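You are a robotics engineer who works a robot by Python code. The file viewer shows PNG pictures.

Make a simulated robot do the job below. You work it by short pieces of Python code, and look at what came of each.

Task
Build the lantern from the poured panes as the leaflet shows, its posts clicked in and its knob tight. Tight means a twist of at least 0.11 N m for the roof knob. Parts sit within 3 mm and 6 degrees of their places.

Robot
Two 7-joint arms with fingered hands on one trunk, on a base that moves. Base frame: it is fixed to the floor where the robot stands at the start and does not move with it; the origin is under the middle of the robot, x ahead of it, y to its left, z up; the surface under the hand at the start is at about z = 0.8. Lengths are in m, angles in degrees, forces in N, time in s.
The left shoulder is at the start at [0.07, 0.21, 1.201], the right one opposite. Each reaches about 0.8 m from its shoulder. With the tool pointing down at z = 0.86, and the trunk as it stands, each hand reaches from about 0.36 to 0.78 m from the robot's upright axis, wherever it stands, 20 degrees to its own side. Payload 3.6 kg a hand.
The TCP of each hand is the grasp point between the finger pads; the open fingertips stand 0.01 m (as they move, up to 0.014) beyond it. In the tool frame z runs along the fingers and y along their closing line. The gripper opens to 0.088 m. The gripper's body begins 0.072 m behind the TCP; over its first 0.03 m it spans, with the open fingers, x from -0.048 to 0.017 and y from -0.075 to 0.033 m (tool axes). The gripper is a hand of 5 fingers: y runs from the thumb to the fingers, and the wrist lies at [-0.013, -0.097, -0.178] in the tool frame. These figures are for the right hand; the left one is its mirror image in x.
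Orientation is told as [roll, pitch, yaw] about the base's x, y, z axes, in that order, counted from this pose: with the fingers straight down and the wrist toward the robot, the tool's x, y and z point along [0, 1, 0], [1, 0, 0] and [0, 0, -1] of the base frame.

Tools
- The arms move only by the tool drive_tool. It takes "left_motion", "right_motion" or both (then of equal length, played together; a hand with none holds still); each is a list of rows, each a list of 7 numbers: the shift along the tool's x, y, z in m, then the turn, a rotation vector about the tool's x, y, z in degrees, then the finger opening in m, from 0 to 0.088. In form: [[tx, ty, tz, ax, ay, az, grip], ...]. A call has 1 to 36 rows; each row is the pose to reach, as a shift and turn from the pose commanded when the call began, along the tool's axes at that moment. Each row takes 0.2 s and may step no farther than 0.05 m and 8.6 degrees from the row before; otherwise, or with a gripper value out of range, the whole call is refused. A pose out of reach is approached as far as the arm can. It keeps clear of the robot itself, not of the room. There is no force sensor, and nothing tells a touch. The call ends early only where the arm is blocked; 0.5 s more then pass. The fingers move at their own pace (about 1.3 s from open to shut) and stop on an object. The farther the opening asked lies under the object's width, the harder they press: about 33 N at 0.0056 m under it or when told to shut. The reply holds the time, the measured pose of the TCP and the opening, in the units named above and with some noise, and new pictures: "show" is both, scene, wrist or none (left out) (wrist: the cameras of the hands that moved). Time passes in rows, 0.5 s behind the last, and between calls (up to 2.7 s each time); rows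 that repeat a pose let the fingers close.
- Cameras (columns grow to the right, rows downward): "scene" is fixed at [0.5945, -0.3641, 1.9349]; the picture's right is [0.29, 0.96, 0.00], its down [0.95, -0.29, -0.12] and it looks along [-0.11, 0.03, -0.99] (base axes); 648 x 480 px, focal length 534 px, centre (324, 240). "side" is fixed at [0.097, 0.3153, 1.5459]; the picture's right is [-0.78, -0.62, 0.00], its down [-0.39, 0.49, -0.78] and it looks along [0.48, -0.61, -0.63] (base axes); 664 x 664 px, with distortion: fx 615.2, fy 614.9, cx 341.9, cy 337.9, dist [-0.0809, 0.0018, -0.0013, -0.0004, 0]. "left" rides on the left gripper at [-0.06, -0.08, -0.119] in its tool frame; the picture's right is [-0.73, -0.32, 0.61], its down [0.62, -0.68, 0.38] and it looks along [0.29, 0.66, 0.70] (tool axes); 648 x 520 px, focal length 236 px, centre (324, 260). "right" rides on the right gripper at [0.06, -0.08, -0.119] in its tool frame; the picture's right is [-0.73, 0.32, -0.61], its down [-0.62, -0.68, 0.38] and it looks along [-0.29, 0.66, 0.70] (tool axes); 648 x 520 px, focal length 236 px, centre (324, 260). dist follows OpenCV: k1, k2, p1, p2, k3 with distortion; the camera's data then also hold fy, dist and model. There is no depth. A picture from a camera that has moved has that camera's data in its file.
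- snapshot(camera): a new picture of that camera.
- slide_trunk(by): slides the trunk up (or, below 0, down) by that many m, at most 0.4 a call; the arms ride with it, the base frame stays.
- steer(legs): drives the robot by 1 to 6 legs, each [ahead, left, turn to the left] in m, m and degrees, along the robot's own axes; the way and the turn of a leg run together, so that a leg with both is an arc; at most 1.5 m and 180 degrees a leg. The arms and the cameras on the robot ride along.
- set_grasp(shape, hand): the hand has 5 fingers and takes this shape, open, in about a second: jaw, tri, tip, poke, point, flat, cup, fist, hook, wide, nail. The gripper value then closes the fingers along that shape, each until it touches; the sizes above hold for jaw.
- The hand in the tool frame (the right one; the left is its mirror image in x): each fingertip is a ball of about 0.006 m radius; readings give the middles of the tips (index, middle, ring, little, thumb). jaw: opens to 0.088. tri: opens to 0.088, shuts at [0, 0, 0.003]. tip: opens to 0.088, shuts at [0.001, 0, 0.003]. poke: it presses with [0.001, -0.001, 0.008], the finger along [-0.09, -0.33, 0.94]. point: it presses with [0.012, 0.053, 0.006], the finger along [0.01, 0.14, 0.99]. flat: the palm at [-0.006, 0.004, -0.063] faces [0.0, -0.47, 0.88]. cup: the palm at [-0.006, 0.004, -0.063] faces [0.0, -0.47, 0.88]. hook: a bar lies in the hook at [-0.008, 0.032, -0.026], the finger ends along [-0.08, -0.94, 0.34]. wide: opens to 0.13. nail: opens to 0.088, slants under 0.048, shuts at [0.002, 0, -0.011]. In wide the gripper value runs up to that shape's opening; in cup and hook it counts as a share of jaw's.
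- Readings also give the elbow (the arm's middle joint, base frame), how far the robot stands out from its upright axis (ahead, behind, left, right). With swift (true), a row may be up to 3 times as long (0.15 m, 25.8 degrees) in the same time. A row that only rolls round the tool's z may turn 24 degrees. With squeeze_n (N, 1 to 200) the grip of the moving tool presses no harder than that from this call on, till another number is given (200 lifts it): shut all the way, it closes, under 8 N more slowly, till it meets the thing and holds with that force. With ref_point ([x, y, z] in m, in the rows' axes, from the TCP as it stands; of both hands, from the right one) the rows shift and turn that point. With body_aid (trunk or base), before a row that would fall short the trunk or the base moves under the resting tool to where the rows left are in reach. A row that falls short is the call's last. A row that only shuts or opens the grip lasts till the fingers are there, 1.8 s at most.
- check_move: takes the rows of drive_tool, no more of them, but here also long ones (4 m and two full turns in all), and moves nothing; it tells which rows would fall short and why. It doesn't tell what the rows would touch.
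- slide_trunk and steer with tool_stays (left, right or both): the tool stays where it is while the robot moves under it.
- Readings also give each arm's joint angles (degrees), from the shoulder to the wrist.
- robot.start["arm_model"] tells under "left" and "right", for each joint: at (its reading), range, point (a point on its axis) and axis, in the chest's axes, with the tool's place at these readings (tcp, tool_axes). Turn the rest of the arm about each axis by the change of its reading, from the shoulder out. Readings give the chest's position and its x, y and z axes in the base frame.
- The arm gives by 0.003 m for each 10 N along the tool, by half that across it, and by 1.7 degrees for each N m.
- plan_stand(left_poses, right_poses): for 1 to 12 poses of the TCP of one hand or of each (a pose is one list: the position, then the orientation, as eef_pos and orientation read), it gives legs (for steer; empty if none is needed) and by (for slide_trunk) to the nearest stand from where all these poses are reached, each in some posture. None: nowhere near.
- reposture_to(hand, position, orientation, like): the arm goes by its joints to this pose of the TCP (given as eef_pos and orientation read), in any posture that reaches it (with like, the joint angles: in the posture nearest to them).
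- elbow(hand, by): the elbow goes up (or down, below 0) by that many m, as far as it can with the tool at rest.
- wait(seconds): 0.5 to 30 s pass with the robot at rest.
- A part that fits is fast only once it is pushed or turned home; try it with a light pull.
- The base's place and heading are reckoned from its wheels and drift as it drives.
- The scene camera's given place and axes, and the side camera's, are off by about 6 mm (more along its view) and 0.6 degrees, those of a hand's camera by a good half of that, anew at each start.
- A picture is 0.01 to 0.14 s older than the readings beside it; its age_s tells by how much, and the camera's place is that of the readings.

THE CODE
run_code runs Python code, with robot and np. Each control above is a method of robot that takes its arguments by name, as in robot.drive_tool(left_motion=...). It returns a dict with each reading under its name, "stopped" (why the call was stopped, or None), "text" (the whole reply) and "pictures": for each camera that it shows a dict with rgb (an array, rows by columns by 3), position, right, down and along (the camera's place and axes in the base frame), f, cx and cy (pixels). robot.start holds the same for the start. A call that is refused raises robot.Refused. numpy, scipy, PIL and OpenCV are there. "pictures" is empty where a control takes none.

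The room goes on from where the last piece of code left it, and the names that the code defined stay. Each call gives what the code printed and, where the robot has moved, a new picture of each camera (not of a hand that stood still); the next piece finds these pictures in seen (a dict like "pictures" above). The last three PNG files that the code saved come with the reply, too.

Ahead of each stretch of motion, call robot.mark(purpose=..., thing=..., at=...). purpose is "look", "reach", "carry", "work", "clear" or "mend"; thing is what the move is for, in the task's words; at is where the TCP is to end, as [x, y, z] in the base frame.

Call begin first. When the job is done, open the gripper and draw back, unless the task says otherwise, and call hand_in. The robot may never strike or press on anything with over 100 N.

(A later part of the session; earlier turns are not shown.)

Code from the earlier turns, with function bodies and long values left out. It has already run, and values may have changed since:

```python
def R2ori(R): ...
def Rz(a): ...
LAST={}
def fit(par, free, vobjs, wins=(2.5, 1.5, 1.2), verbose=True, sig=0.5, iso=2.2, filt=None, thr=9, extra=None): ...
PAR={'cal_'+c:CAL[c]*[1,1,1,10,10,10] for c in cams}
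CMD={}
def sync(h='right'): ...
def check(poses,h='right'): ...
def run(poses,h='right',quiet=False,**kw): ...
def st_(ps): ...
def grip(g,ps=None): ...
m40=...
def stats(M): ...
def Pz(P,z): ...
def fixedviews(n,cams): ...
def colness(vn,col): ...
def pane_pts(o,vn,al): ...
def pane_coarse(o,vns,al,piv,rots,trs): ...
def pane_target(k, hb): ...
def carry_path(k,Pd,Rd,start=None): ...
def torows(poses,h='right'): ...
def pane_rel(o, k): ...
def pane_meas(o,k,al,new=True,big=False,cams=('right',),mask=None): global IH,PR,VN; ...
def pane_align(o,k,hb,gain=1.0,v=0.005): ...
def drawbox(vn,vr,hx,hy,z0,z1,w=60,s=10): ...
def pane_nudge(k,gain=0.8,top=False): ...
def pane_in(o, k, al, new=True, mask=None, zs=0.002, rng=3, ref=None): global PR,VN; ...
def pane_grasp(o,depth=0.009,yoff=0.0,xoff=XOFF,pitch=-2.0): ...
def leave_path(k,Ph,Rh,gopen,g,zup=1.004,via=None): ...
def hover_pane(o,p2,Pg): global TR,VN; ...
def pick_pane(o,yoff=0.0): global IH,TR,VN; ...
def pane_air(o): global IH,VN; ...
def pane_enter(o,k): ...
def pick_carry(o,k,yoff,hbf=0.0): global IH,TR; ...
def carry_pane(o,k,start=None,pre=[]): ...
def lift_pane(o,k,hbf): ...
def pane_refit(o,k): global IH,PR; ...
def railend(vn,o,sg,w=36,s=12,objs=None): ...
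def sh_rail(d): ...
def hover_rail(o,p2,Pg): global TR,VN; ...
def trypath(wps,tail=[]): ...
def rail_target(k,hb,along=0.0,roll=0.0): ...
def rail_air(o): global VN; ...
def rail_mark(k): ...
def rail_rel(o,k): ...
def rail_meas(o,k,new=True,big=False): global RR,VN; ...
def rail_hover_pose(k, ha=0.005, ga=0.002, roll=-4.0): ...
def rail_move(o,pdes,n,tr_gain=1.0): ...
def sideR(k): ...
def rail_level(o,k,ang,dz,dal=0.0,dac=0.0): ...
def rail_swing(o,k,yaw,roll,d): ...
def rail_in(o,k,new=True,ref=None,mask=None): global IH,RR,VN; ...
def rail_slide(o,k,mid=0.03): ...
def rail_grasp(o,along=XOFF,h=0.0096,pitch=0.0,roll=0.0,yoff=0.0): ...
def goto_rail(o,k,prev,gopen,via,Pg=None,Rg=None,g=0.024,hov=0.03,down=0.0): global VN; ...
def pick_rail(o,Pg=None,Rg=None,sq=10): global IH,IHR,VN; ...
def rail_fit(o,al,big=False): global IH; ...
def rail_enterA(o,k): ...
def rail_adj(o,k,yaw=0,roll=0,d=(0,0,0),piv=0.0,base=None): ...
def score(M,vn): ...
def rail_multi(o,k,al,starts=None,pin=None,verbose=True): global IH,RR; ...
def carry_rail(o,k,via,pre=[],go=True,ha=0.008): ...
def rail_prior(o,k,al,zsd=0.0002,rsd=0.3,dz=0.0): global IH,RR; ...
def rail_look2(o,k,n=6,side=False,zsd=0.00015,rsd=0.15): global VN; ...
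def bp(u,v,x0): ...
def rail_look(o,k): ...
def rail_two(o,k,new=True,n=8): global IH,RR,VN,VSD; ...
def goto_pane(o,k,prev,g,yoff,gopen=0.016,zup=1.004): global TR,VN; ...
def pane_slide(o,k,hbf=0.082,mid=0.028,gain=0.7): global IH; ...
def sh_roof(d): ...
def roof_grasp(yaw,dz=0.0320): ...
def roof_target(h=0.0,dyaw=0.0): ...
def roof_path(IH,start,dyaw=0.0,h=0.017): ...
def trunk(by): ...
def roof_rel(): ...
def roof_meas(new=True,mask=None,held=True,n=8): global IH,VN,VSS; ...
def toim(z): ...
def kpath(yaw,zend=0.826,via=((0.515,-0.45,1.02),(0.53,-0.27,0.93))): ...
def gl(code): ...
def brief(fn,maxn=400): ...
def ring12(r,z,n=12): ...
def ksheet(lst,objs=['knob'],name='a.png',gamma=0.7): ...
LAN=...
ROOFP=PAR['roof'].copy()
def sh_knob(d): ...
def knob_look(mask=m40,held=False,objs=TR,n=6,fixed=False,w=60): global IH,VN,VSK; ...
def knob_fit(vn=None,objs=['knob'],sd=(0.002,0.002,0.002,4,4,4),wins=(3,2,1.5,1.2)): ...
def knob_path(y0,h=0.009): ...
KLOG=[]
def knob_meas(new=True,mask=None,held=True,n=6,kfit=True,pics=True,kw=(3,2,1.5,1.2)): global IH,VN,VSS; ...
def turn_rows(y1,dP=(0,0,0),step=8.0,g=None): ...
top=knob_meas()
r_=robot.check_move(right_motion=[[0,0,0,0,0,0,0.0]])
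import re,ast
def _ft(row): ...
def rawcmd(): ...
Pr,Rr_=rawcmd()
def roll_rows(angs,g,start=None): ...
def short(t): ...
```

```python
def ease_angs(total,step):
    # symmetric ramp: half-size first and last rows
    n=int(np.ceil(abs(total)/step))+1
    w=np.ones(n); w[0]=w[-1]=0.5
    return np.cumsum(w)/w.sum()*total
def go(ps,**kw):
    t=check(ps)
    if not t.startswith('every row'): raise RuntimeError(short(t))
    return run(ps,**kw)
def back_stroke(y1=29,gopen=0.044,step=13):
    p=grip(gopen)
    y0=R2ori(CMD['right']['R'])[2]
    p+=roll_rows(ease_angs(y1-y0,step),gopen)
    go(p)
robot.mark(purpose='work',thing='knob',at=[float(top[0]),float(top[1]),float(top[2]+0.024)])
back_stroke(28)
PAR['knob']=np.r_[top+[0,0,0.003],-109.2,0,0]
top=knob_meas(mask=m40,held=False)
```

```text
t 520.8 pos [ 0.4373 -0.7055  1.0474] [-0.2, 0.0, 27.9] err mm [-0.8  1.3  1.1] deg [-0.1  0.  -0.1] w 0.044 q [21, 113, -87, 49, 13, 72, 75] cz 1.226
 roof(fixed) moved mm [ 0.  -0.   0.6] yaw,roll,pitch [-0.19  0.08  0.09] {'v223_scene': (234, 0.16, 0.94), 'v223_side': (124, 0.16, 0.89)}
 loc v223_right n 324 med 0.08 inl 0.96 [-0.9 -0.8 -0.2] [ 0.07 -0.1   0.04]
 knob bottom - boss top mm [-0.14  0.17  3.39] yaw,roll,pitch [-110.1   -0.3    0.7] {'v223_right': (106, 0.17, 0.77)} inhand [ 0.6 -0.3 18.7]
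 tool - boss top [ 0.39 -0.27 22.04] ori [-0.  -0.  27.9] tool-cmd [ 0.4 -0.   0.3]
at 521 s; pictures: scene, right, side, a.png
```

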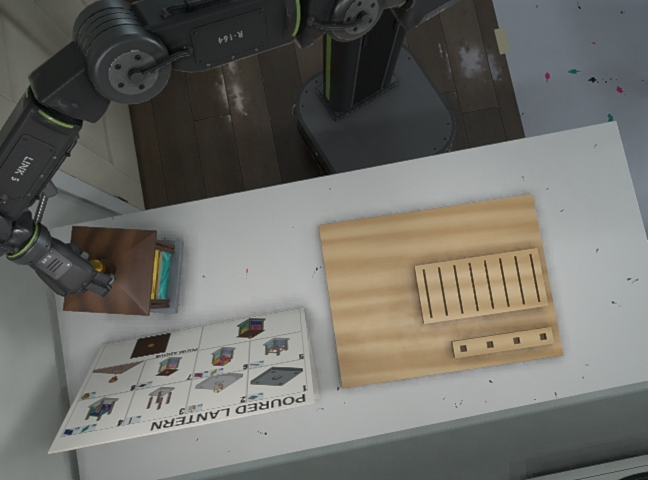

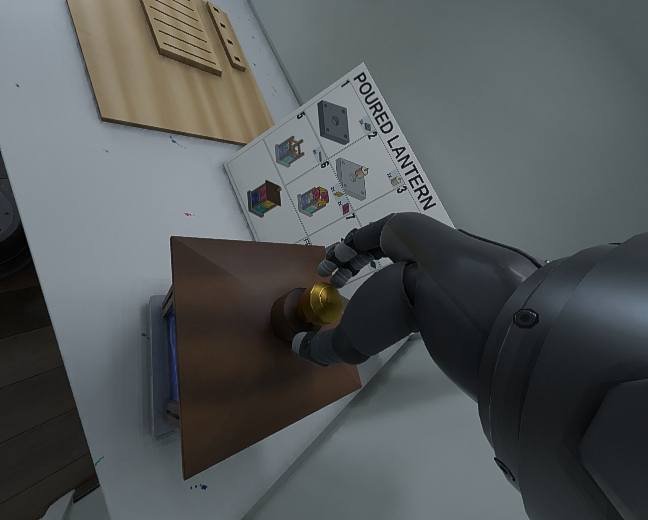

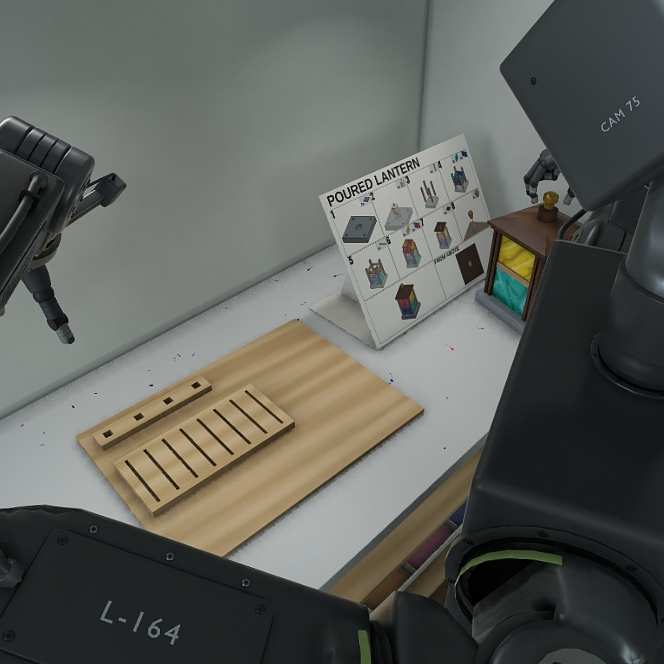

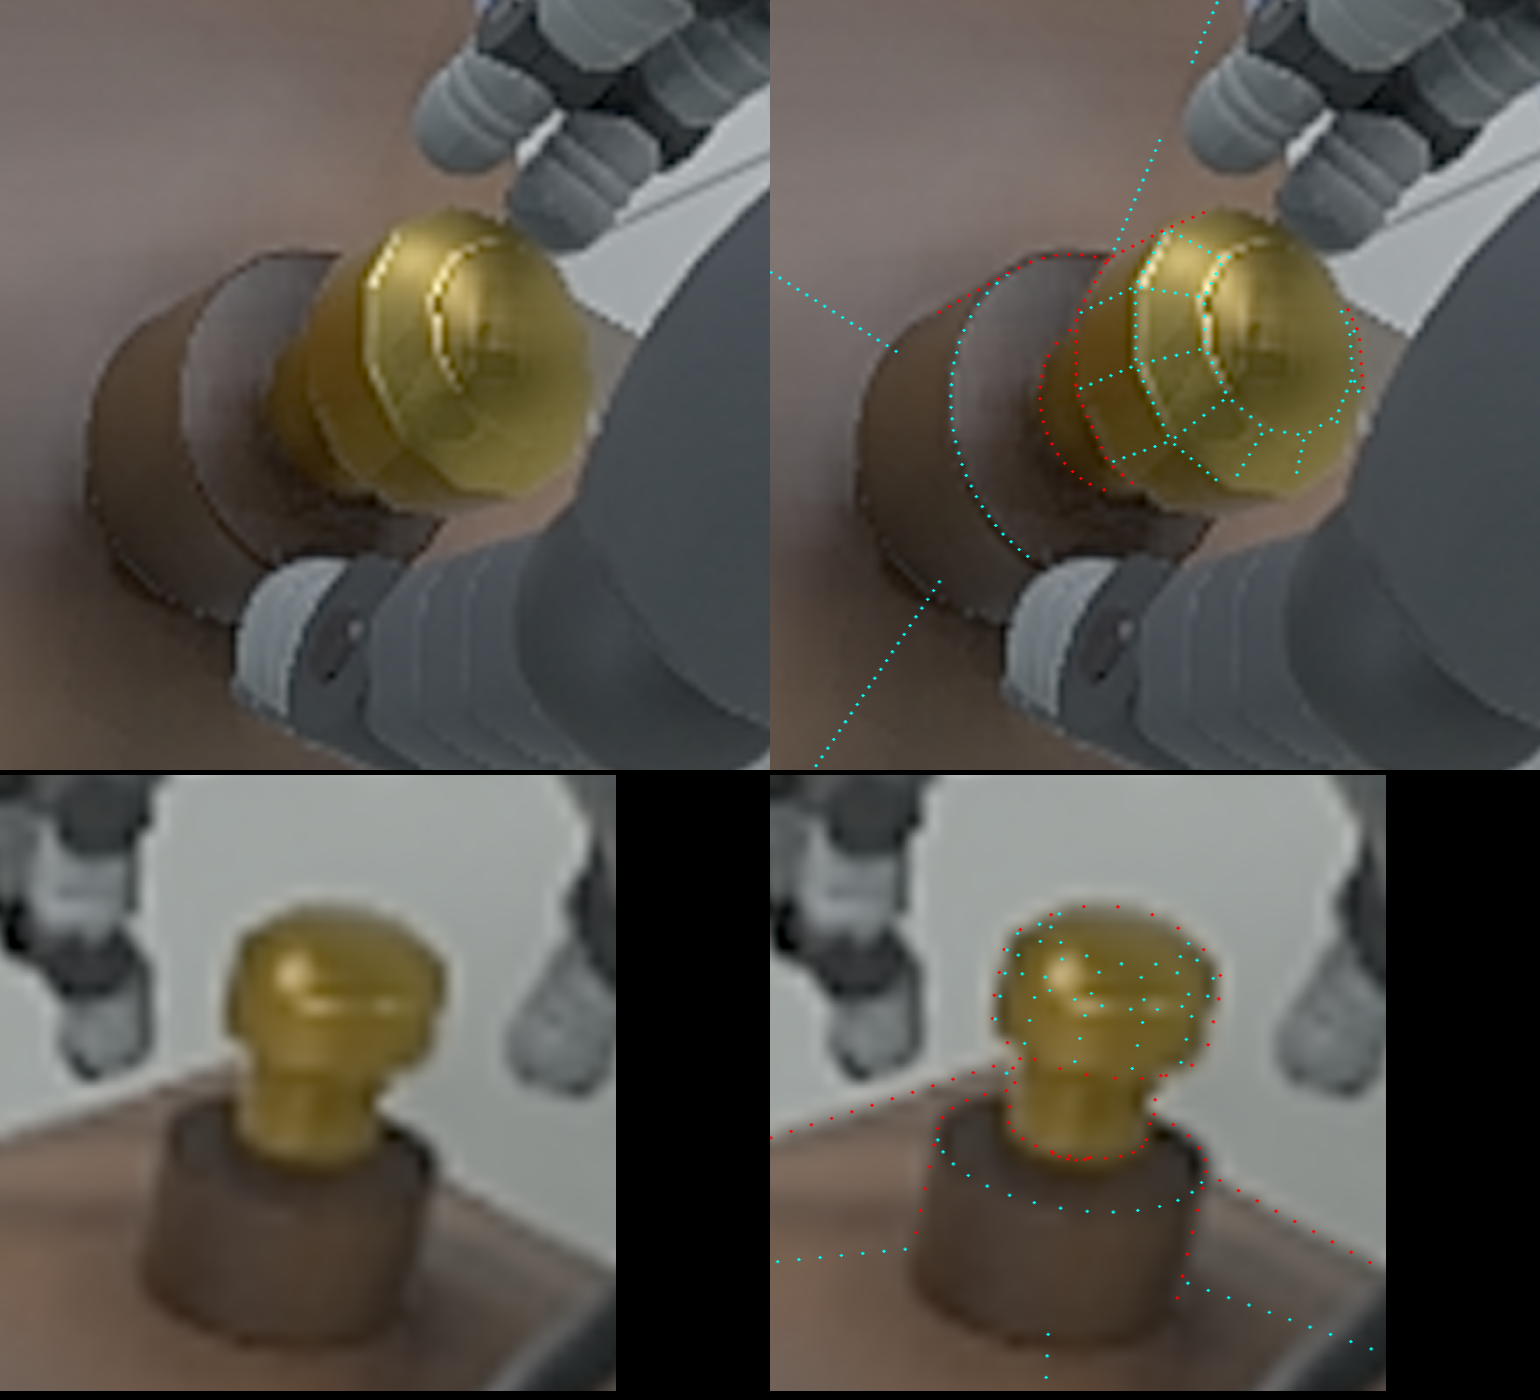

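```python
def knob_h(e,yaw=None,side=True):
    sv_r=PAR['roof'].copy(); sv_k=PAR['knob'].copy()
    PAR['roof']=e['roof'].copy(); al=LAN+['knob']
    out=[]
    for vn in [e['vn']]+([e['vss'][1]] if side else []):
        PAR['knob']=np.r_[e['top'][:2],e['knob'][2],e['knob'][3] if yaw is None else yaw,e['roof'][4],e['roof'][5]]
        M,SD=fit(PAR,{'knob':([2,3],None,[0.002,6 if vn==e['vn'] else 0.1])},{vn:(['knob'],al)},wins=(2,1.5,1.2,1.0),verbose=False,thr=4)
        st=stats(M); out.append((round((PAR['knob'][2]-e['top'][2])*1000,2),round(PAR['knob'][3],1),st.get(vn)))
    PAR['roof']=sv_r; PAR['knob']=sv_k
    return out
for e in KLOG[3:]:
    try: print(e['vn'],round(R2ori(e['Rt'])[2]),knob_h(e,side=R2ori(e['Rt'])[2]>-50))
    except Exception as ex: print(e['vn'],ex)
```

```text
v217_right 28 [(np.float64(8.83), np.float64(7.7), (56, 0.23, 0.73)), (np.float64(7.46), np.float64(8.6), (48, 0.39, 0.65))]
v218_right 28 [(np.float64(3.93), np.float64(8.2), (67, 0.29, 0.73)), (np.float64(3.86), np.float64(9.2), (52, 0.24, 0.67))]
v219_right 28 [(np.float64(3.73), np.float64(8.4), (67, 0.2, 0.84)), (np.float64(3.74), np.float64(9.9), (52, 0.24, 0.71))]
v220_right -20 [(np.float64(3.81), np.float64(-33.4), (66, 0.25, 0.79)), (np.float64(3.73), np.float64(-35.1), (50, 0.21, 0.78))]
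v221_right -84 [(np.float64(3.44), np.float64(-98.5), (61, 0.31, 0.77))]
v222_right -94 [(np.float64(4.32), np.float64(-108.4), (60, 0.26, 0.73))]
v223_right 28 [(np.float64(3.4), np.float64(-109.8), (106, 0.24, 0.77)), (np.float64(3.5), np.float64(-110.1), (54, 0.18, 0.81))]
at 521 s; pictures: none, as the robot has not moved
```

```python
def fwd_stroke(total=118,press=0.0012,sq=8,step=12,pre=(0,0,0),close=True):
    c=CMD['right']; p=[]
    if np.linalg.norm(pre)>0: p=[(c['P']+np.array(pre),c['R'].copy(),c['g'])]
    if close: p+=grip(0.0,p) if p else grip(0.0)
    s=st_(p) if p else dict(c)
    s=dict(P=s['P']-[0,0,press],R=s['R'],g=0.0)
    p+=roll_rows(ease_angs(-total,step),0.0,start=s)
    go(p,squeeze_n=sq)
def back_stroke(y1=28,gopen=0.041,step=14,dP=(0,0,0.0009)):
    p=grip(gopen); c=CMD['right']
    y0=R2ori(c['R'])[2]
    p+=roll_rows(ease_angs(y1-y0,step),gopen,start=dict(P=c['P']+np.array(dP),R=c['R'],g=gopen))
    go(p)
fwd_stroke(pre=(-0.0002,0.0002,0.0018))
print(LAST['right_fingertips'])
PAR['knob']=np.r_[top+[0,0,0.003],-110-114,0,0]
top=knob_meas(held=False); print(knob_h(KLOG[-1],side=False))
```

```text
t 525.1 pos [ 0.4372 -0.7053  1.0476] [0.1, -0.2, -89.9] err mm [-0.7  1.3  0.7] deg [-0.1 -0.   0.1] w 0.021 q [-48, 146, -76, 94, 62, 18, 165] cz 1.2251
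[[0.0085, 0.0152, 0.0023], [-0.0068, 0.0161, 0.0041], [-0.0211, -0.0042, -0.0541], [-0.0311, -0.0051, -0.0584], [0.0003, -0.0178, 0.0025]]
 roof(fixed) moved mm [-0.5  0.2  0.3] yaw,roll,pitch [-0.35  0.2  -0.02] {'v224_scene': (203, 0.2, 0.8), 'v224_side': (54, 0.19, 0.7)}
 loc v224_right n 339 med 0.06 inl 0.94 [-0.   0.1 -0.2] [-0.01 -0.03 -0.07]
 knob bottom - boss top mm [ 0.43 -0.04  3.36] yaw,roll,pitch [-223.5   -1.2    0.2] {'v224_right': (76, 0.28, 0.63)} inhand [ 0.6 -0.  18.8]
 tool - boss top [-0.12  0.   22.18] ori [ -0.   -0.2 -89.9] tool-cmd [-0.5  0.2 -0.4]
[(np.float64(3.92), np.float64(-224.4), (64, 0.36, 0.62))]
at 525 s; pictures: scene, right, side, a.png
```

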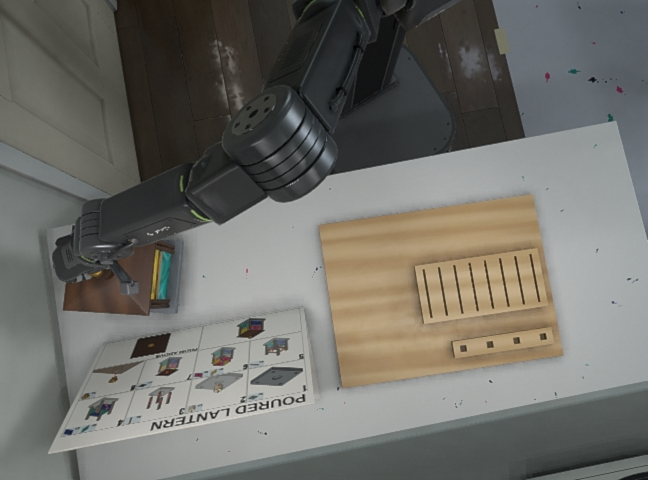

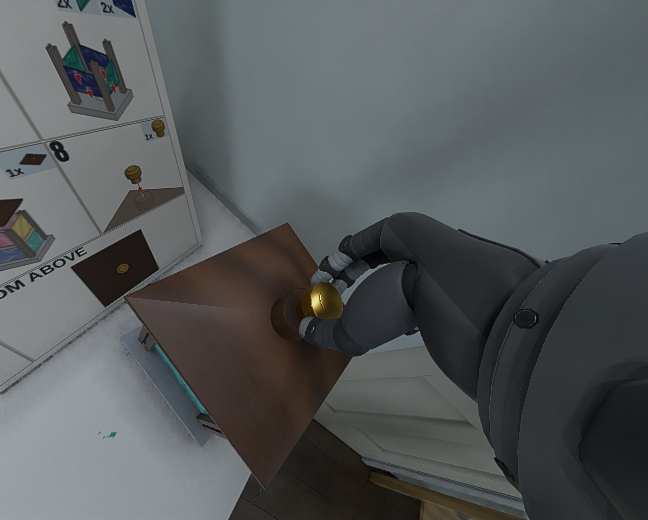

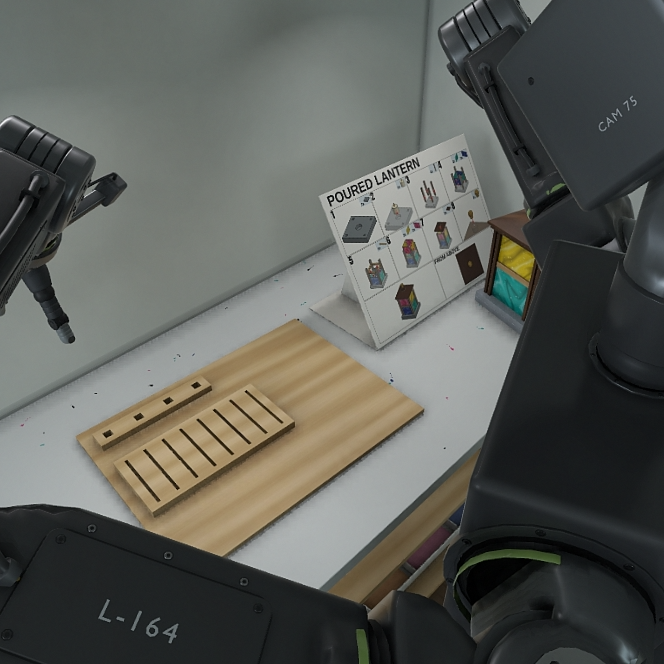

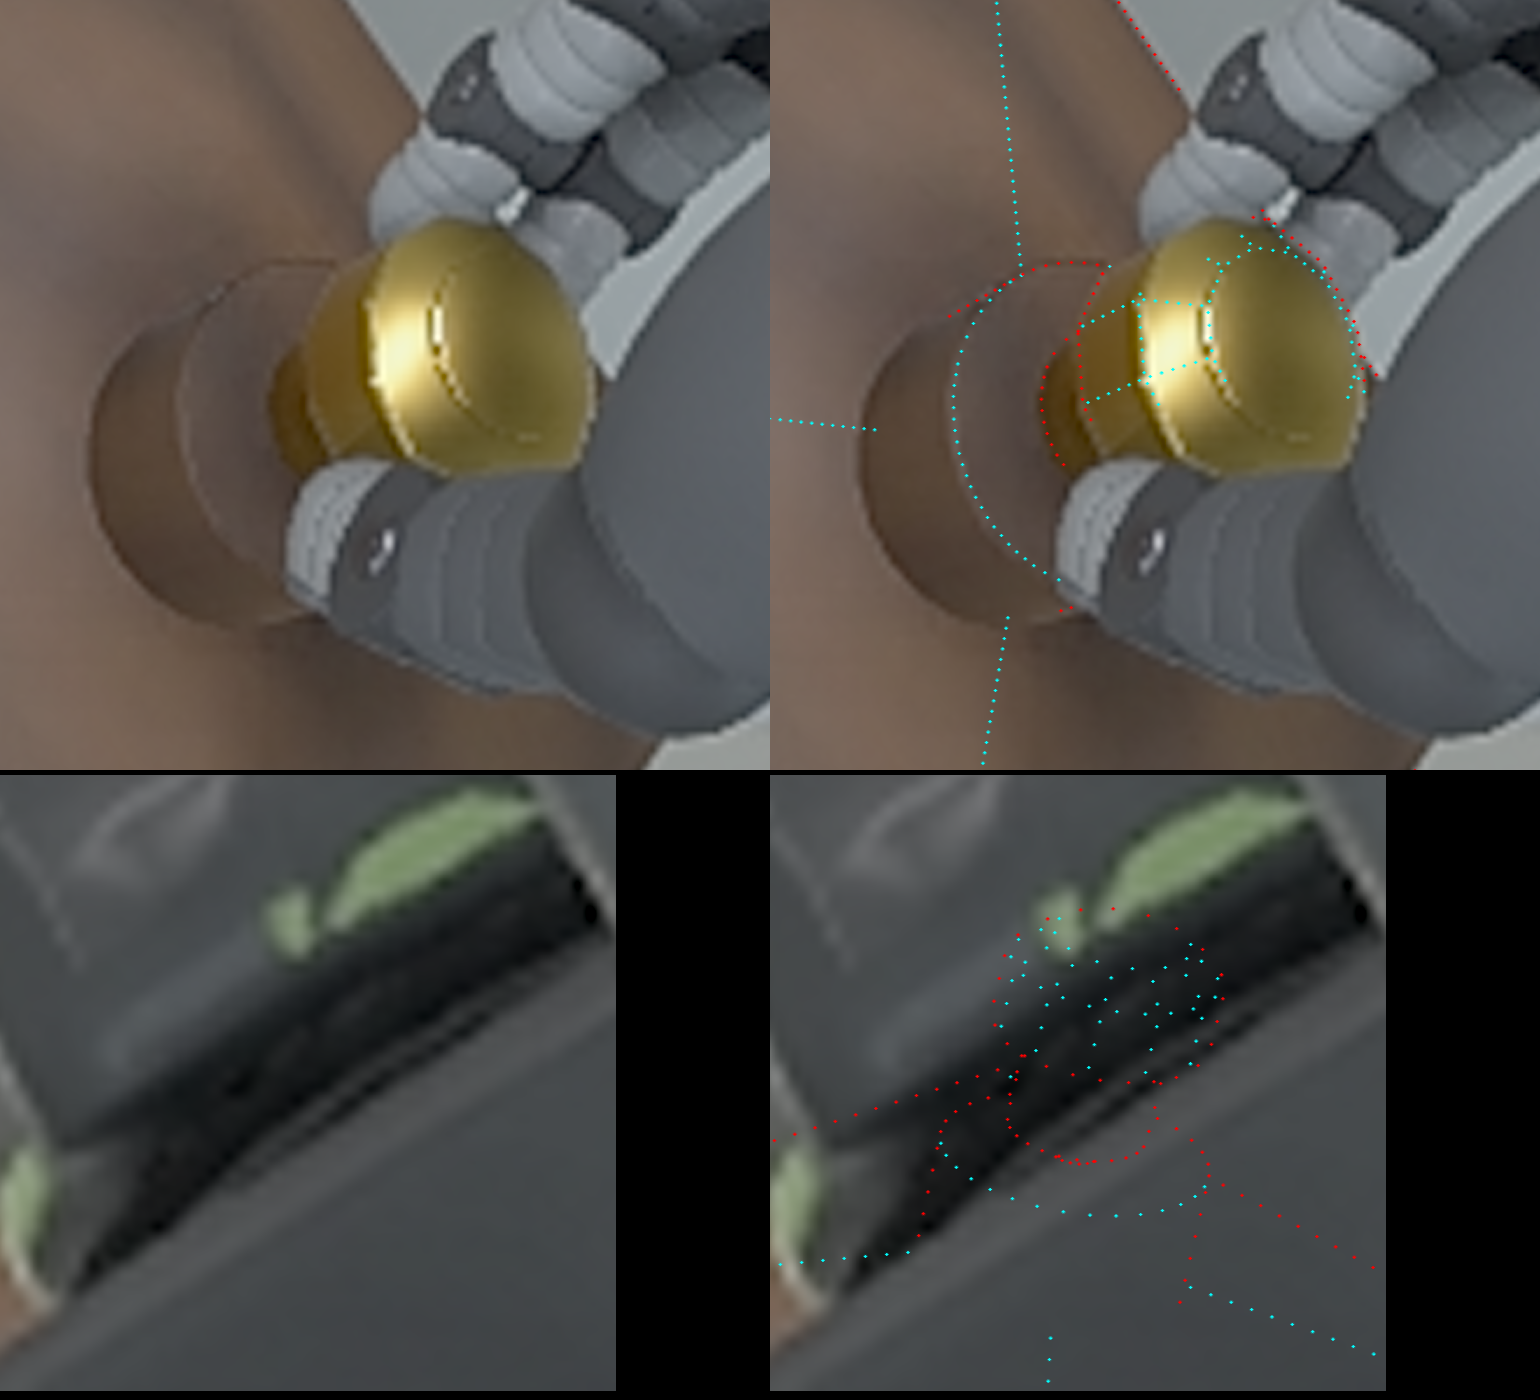

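```python
back_stroke(29,dP=(0,0,0.002))
kyaw=KLOG[-1]['knob'][3]
PAR['knob']=np.r_[top+[0,0,0.003],kyaw,0,0]
top=knob_meas(mask=m40,held=False); print(knob_h(KLOG[-1]))
```

```text
t 528.9 pos [ 0.4377 -0.7071  1.0488] [0.0, -0.2, 29.1] err mm [-0.2 -0.5 -0.1] deg [ 0.2 -0.1  0.1] w 0.0419 q [18, 113, -87, 47, 16, 74, 73] cz 1.225
 roof(fixed) moved mm [-0.2  0.   0.4] yaw,roll,pitch [-0.39  0.07 -0.06] {'v225_scene': (246, 0.18, 0.92), 'v225_side': (121, 0.15, 0.89)}
 loc v225_right n 315 med 0.08 inl 0.97 [ 0.5 -0.3  0.7] [0.05 0.04 0.01]
 knob bottom - boss top mm [-0.28  0.06  2.87] yaw,roll,pitch [-224.3    0.4   -0.6] {'v225_right': (123, 0.2, 0.75)} inhand [ 0.7 -0.3 21.2]
 tool - boss top [ 0.23 -0.52 24.09] ori [ 0.  -0.3 29.1] tool-cmd [ 0.1 -0.4 -0.4]
[(np.float64(2.91), np.float64(-224.4), (116, 0.22, 0.79)), (np.float64(3.09), np.float64(-224.3), (50, 0.24, 0.9))]
at 529 s; pictures: scene, right, side, a.png
```

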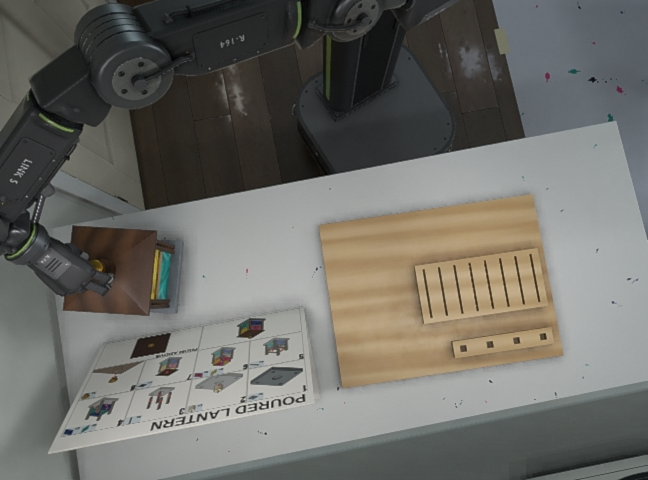

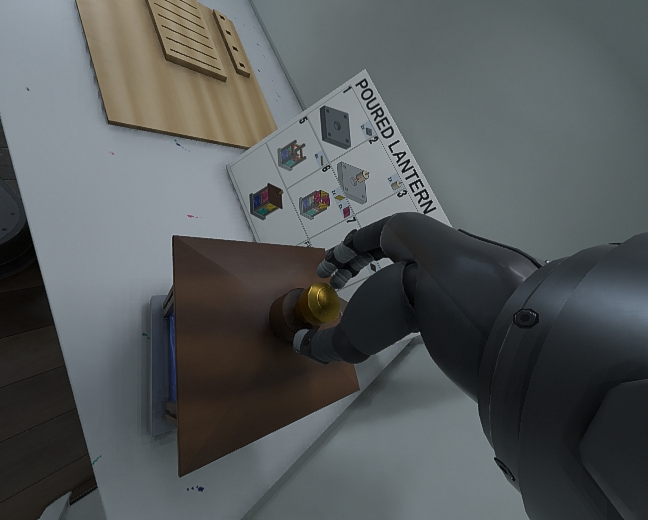

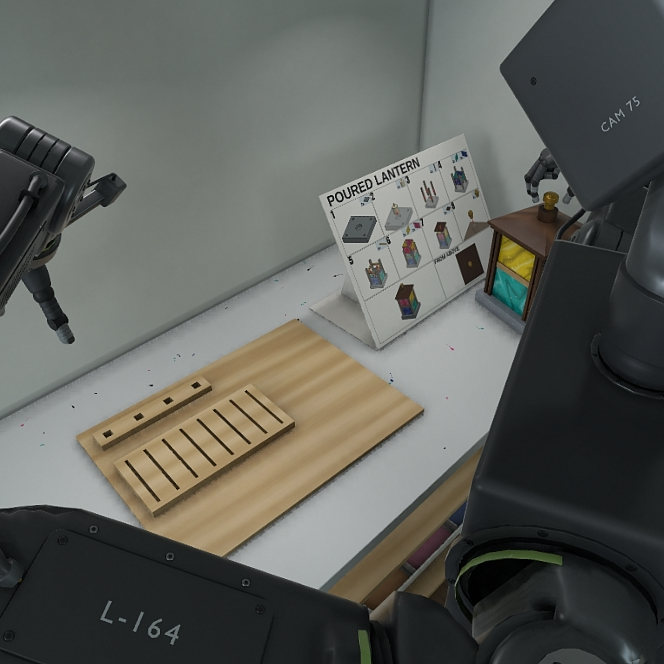

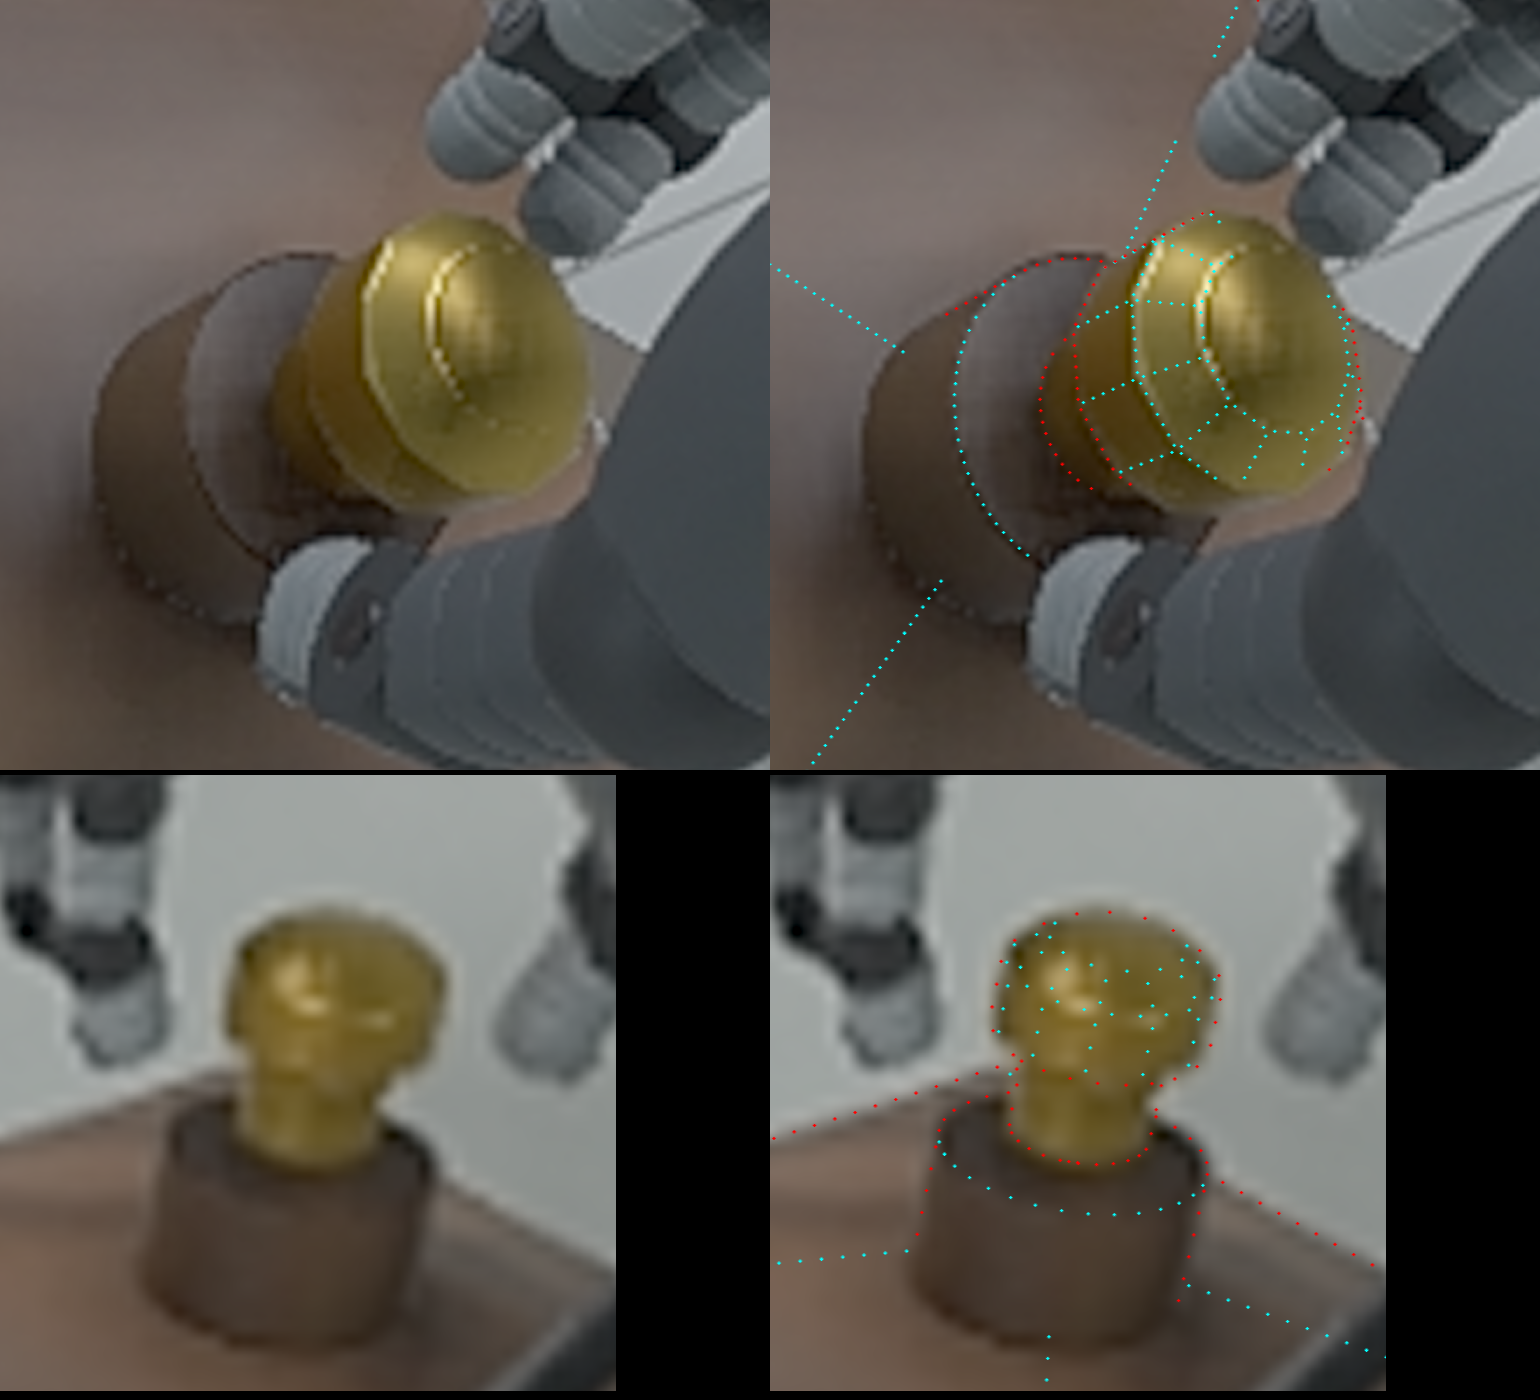

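```python
HIST=[]
def cycle(total=119,press=0.0012,sq=8,step=12,y1=29,gopen=0.041,adv=0.0004,pics=False):
    global top,kyaw
    e=KLOG[-1]; c=CMD['right']
    h=HIST[-1][0]/1000 if HIST else 0.003
    err=(e['top']+[0,0,h+0.0208])-e['Pt']          # where the tool should be for this grip
    corr=np.clip(0.5*err,-0.001,0.001)
    p=grip(0.0)
    s=dict(P=c['P']-[0,0,press],R=c['R'],g=0.0)
    p+=roll_rows(ease_angs(-total,step),0.0,start=s)
    p+=grip(gopen,p)
    y0=R2ori(p[-1][1])[2]
    p+=roll_rows(ease_angs(y1-y0,14),gopen,start=dict(P=c['P']+corr-[0,0,adv],R=p[-1][1],g=gopen))
    go(p,squeeze_n=sq)
    PAR['knob']=np.r_[e['top']+[0,0,h-adv],kyaw-(total-4),0,0]
    top=knob_meas(mask=m40,held=False,pics=pics); r=knob_h(KLOG[-1])
    k2=r[0][1]; print('  gap',r[0][0],r[1][0],'knob turned',round(kyaw-k2,1),r[0][2],r[1][2]); kyaw=k2
    HIST.append(((r[0][0]+r[1][0])/2,kyaw,KLOG[-1]['roof'].copy()))
    rp=KLOG[-1]['roof']
    ok=abs(rp[3]-ROOFP[3])<2.5 and np.abs(rp[:3]-ROOFP[:3]).max()<0.0025 and np.abs(rp[4:]).max()<1
    return ok
kyaw=-224.4; HIST.append((3.0,kyaw,KLOG[-1]['roof'].copy()))
for i_ in range(3):
    ok=cycle(pics=(i_==2))
    if not ok or HIST[-2][0]-HIST[-1][0]<0.1: print('pause'); break
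```

```text
t 535.8 pos [ 0.4378 -0.7065  1.0489] [-0.2, 0.1, 29.1] err mm [-0.  -0.1  0.6] deg [-0.1  0.1  0.1] w 0.0406 q [16, 113, -87, 48, 18, 74, 72] cz 1.2247
 roof(fixed) moved mm [0.3 0.3 0.4] yaw,roll,pitch [-0.67  0.01 -0.08] {'v226_scene': (245, 0.17, 0.92), 'v226_side': (123, 0.15, 0.88)}
 loc v226_right n 321 med 0.08 inl 0.94 [-0.5 -0.4  0.7] [-0.04  0.11  0.01]
 knob bottom - boss top mm [-0.56 -0.08  2.73] yaw,roll,pitch [-340.4    0.4    0.7] {'v226_right': (113, 0.21, 0.73)} inhand [ 0.  -0.4 21.3]
 tool - boss top [-0.29  0.13 24.08] ori [-0.3 -0.1 29. ] tool-cmd [0.2 0.3 0.1]
  gap 2.59 2.8 knob turned 116.0 (107, 0.24, 0.79) (47, 0.25, 0.85)
t 542.9 pos [ 0.4372 -0.7058  1.0498] [0.0, 0.1, 28.9] err mm [-0.8  0.6  2.2] deg [ 0.1  0.2 -0.1] w 0.041 q [15, 113, -87, 48, 19, 74, 72] cz 1.2249
 roof(fixed) moved mm [0.1 0.7 0.4] yaw,roll,pitch [-0.47  0.03 -0.06] {'v227_scene': (240, 0.17, 0.88), 'v227_side': (121, 0.14, 0.88)}
 loc v227_right n 324 med 0.09 inl 0.95 [0.4 0.3 0. ] [ 0.02  0.05 -0.04]
 knob bottom - boss top mm [-0.32  0.07  2.09] yaw,roll,pitch [-458.6   -0.8    0. ] {'v227_right': (113, 0.22, 0.8)} inhand [-0.1  0.8 22.4]
 tool - boss top [-1.1  -0.2  24.44] ori [-0.   0.  28.8] tool-cmd [-0.9  0.4  1.2]
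  gap 2.25 2.65 knob turned 118.4 (104, 0.22, 0.79) (56, 0.18, 0.82)
t 549.9 pos [ 0.4369 -0.7052  1.0478] [-0.3, 0.0, 29.0] err mm [-1.6  1.1  1.1] deg [-0.2 -0.  -0. ] w 0.0407 q [13, 113, -87, 48, 21, 74, 71] cz 1.2249
 roof(fixed) moved mm [-0.1  0.1  0.4] yaw,roll,pitch [-0.38  0.03 -0.02] {'v228_scene': (242, 0.18, 0.89), 'v228_side': (126, 0.16, 0.9)}
 loc v228_right n 323 med 0.08 inl 0.95 [-0.3  0.3  0.5] [ 0.03 -0.05  0.01]
 knob bottom - boss top mm [-0.28  0.17  1.93] yaw,roll,pitch [-574.3    0.    -0.6] {'v228_right': (106, 0.22, 0.71)} inhand [ 0.5 -0.7 20. ]
 tool - boss top [ 0.49  0.17 21.89] ori [-0.4 -0.  29. ] tool-cmd [-0.1  0.1 -0.4]
  gap 2.02 2.35 knob turned 115.6 (102, 0.29, 0.79) (55, 0.14, 0.85)
at 550 s; pictures: scene, side, a.png
```

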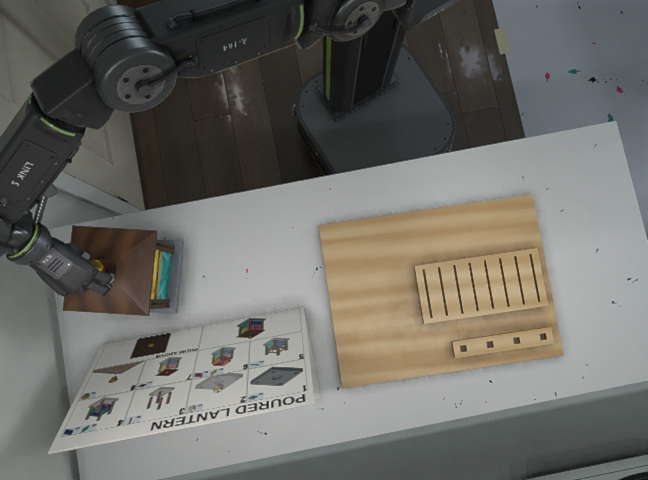

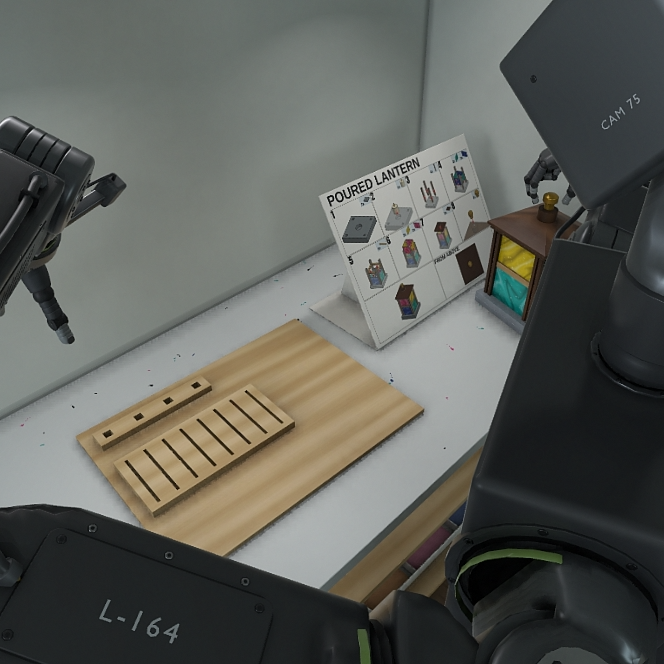

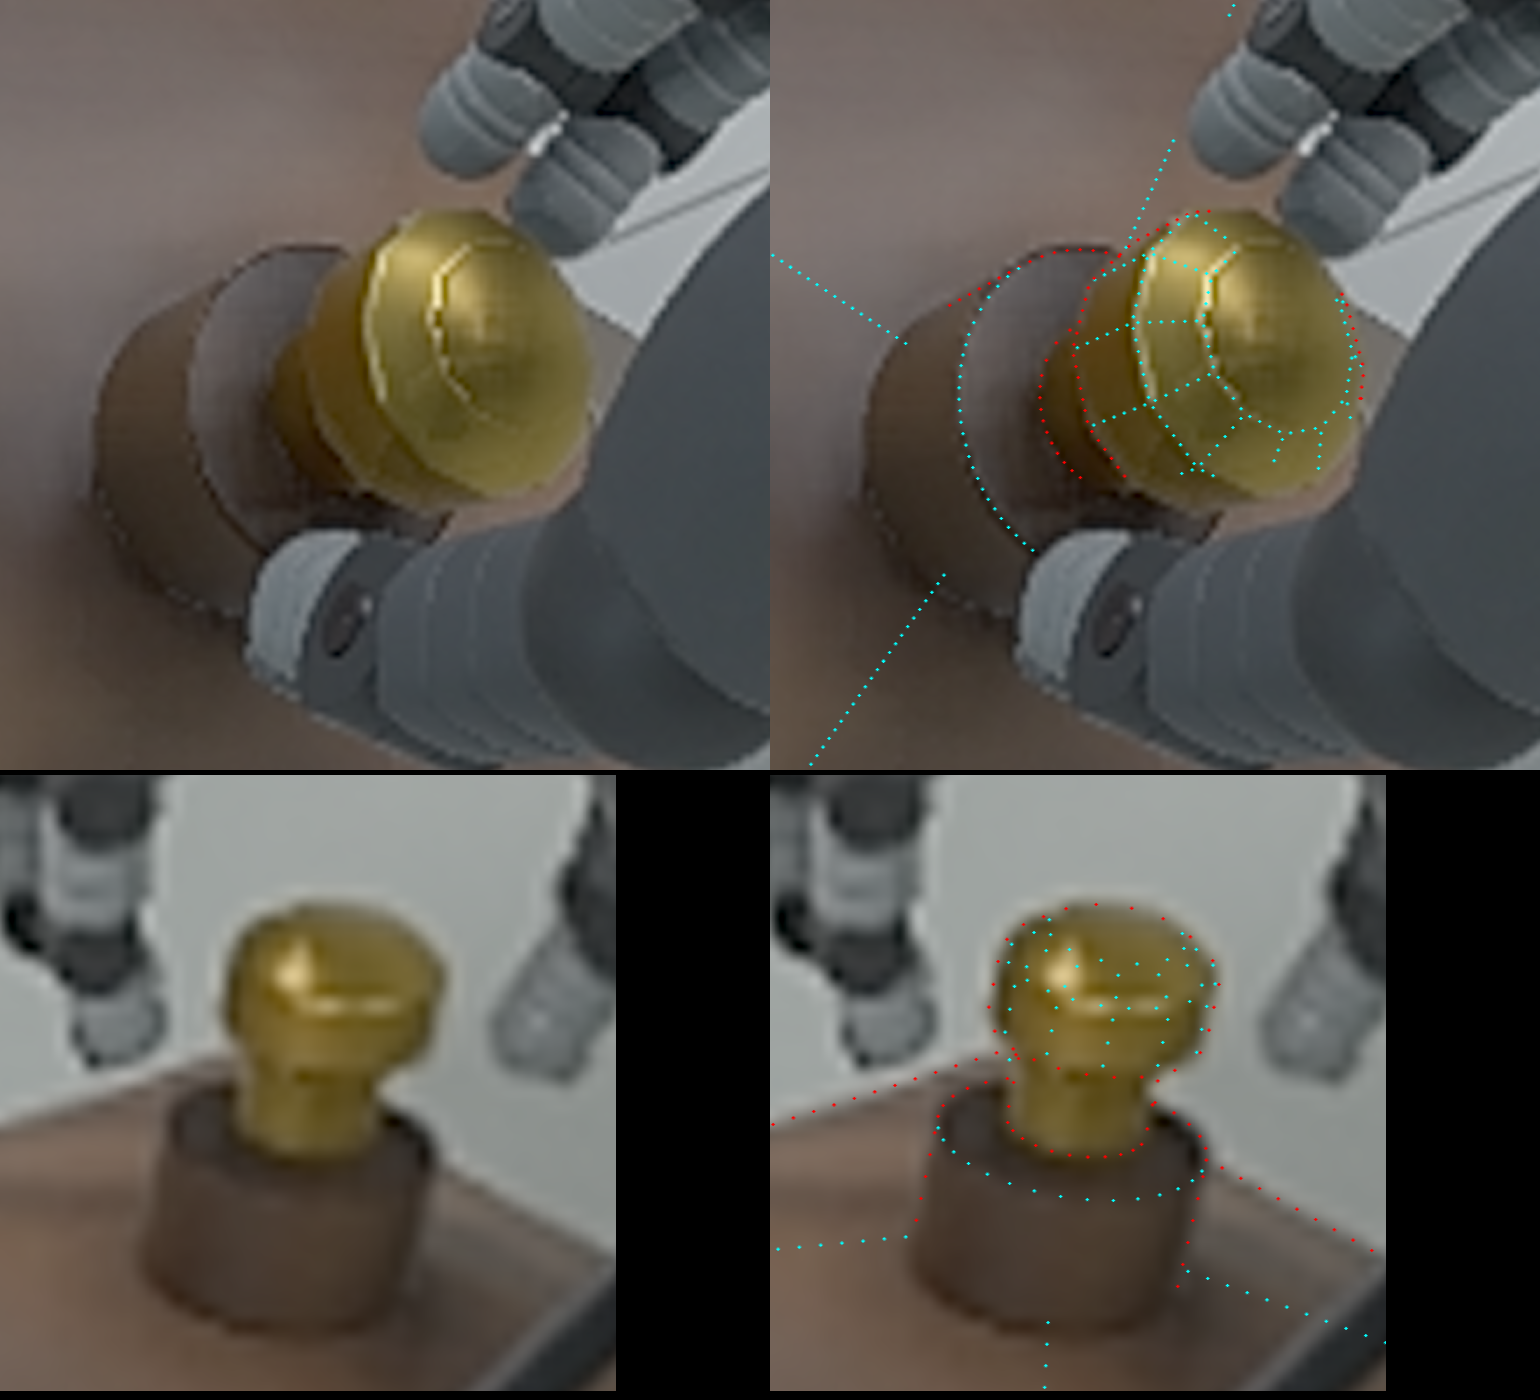

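```python
for i_ in range(2):
    ok=cycle(sq=6,adv=0.00032,gopen=0.040,pics=True)
    if not ok or abs((HIST[-2][1]-HIST[-1][1])-116)>6: print('pause'); break
print([(round(h[0],2),h[1],round(h[2][3]-ROOFP[3],2)) for h in HIST])
```

```text
t 556.8 pos [ 0.4376 -0.7055  1.0485] [-0.2, 0.1, 28.9] err mm [-0.7  0.9  1.6] deg [-0.1  0.1 -0.1] w 0.0398 q [11, 113, -87, 48, 23, 75, 70] cz 1.2249
 roof(fixed) moved mm [0.7 0.4 0.5] yaw,roll,pitch [-0.94  0.07 -0.04] {'v229_scene': (239, 0.16, 0.93), 'v229_side': (132, 0.2, 0.81)}
 loc v229_right n 316 med 0.09 inl 0.95 [-0.5 -0.8 -0.4] [ 0.01 -0.02  0.  ]
 knob bottom - boss top mm [-0.75 -0.09  2.06] yaw,roll,pitch [-688.5    0.2    0.9] {'v229_right': (105, 0.19, 0.84)} inhand [-0.4  0.2 21.4]
 tool - boss top [-1.13  0.21 23.44] ori [-0.1 -0.  28.9] tool-cmd [-0.7  0.5  1. ]
  gap 1.55 2.09 knob turned 114.2 (109, 0.18, 0.81) (56, 0.14, 0.82)
t 563.9 pos [ 0.4387 -0.7054  1.0468] [-0.4, 0.0, 28.9] err mm [-0.1  1.1  0.6] deg [-0.3 -0.1 -0.1] w 0.0395 q [10, 113, -87, 48, 24, 75, 70] cz 1.2249
 roof(fixed) moved mm [-0.3 -0.3  0.4] yaw,roll,pitch [-0.42  0.06 -0.09] {'v230_scene': (241, 0.17, 0.88), 'v230_side': (131, 0.17, 0.86)}
 loc v230_right n 325 med 0.08 inl 0.93 [-0.  -1.3  0.9] [0.04 0.05 0.01]
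 knob bottom - boss top mm [0.17 0.47 1.45] yaw,roll,pitch [-802.     0.1    0.9] {'v230_right': (106, 0.28, 0.74)} inhand [ 0.8 -0.9 21.1]
 tool - boss top [ 1.25  0.32 22.54] ori [-0.4 -0.  28.9] tool-cmd [0.1 0.1 0.7]
  gap 1.74 1.91 knob turned 113.8 (106, 0.33, 0.75) (56, 0.2, 0.79)
[(3.0, -224.4, np.float64(-0.39)), (np.float64(2.7), np.float64(-340.4), np.float64(-0.67)), (np.float64(2.45), np.float64(-458.8), np.float64(-0.47)), (np.float64(2.18), np.float64(-574.4), np.float64(-0.38)), (np.float64(1.82), np.float64(-688.6), np.float64(-0.94)), (np.float64(1.82), np.float64(-802.4), np.float64(-0.42))]
at 564 s; pictures: scene, side, a.png
```

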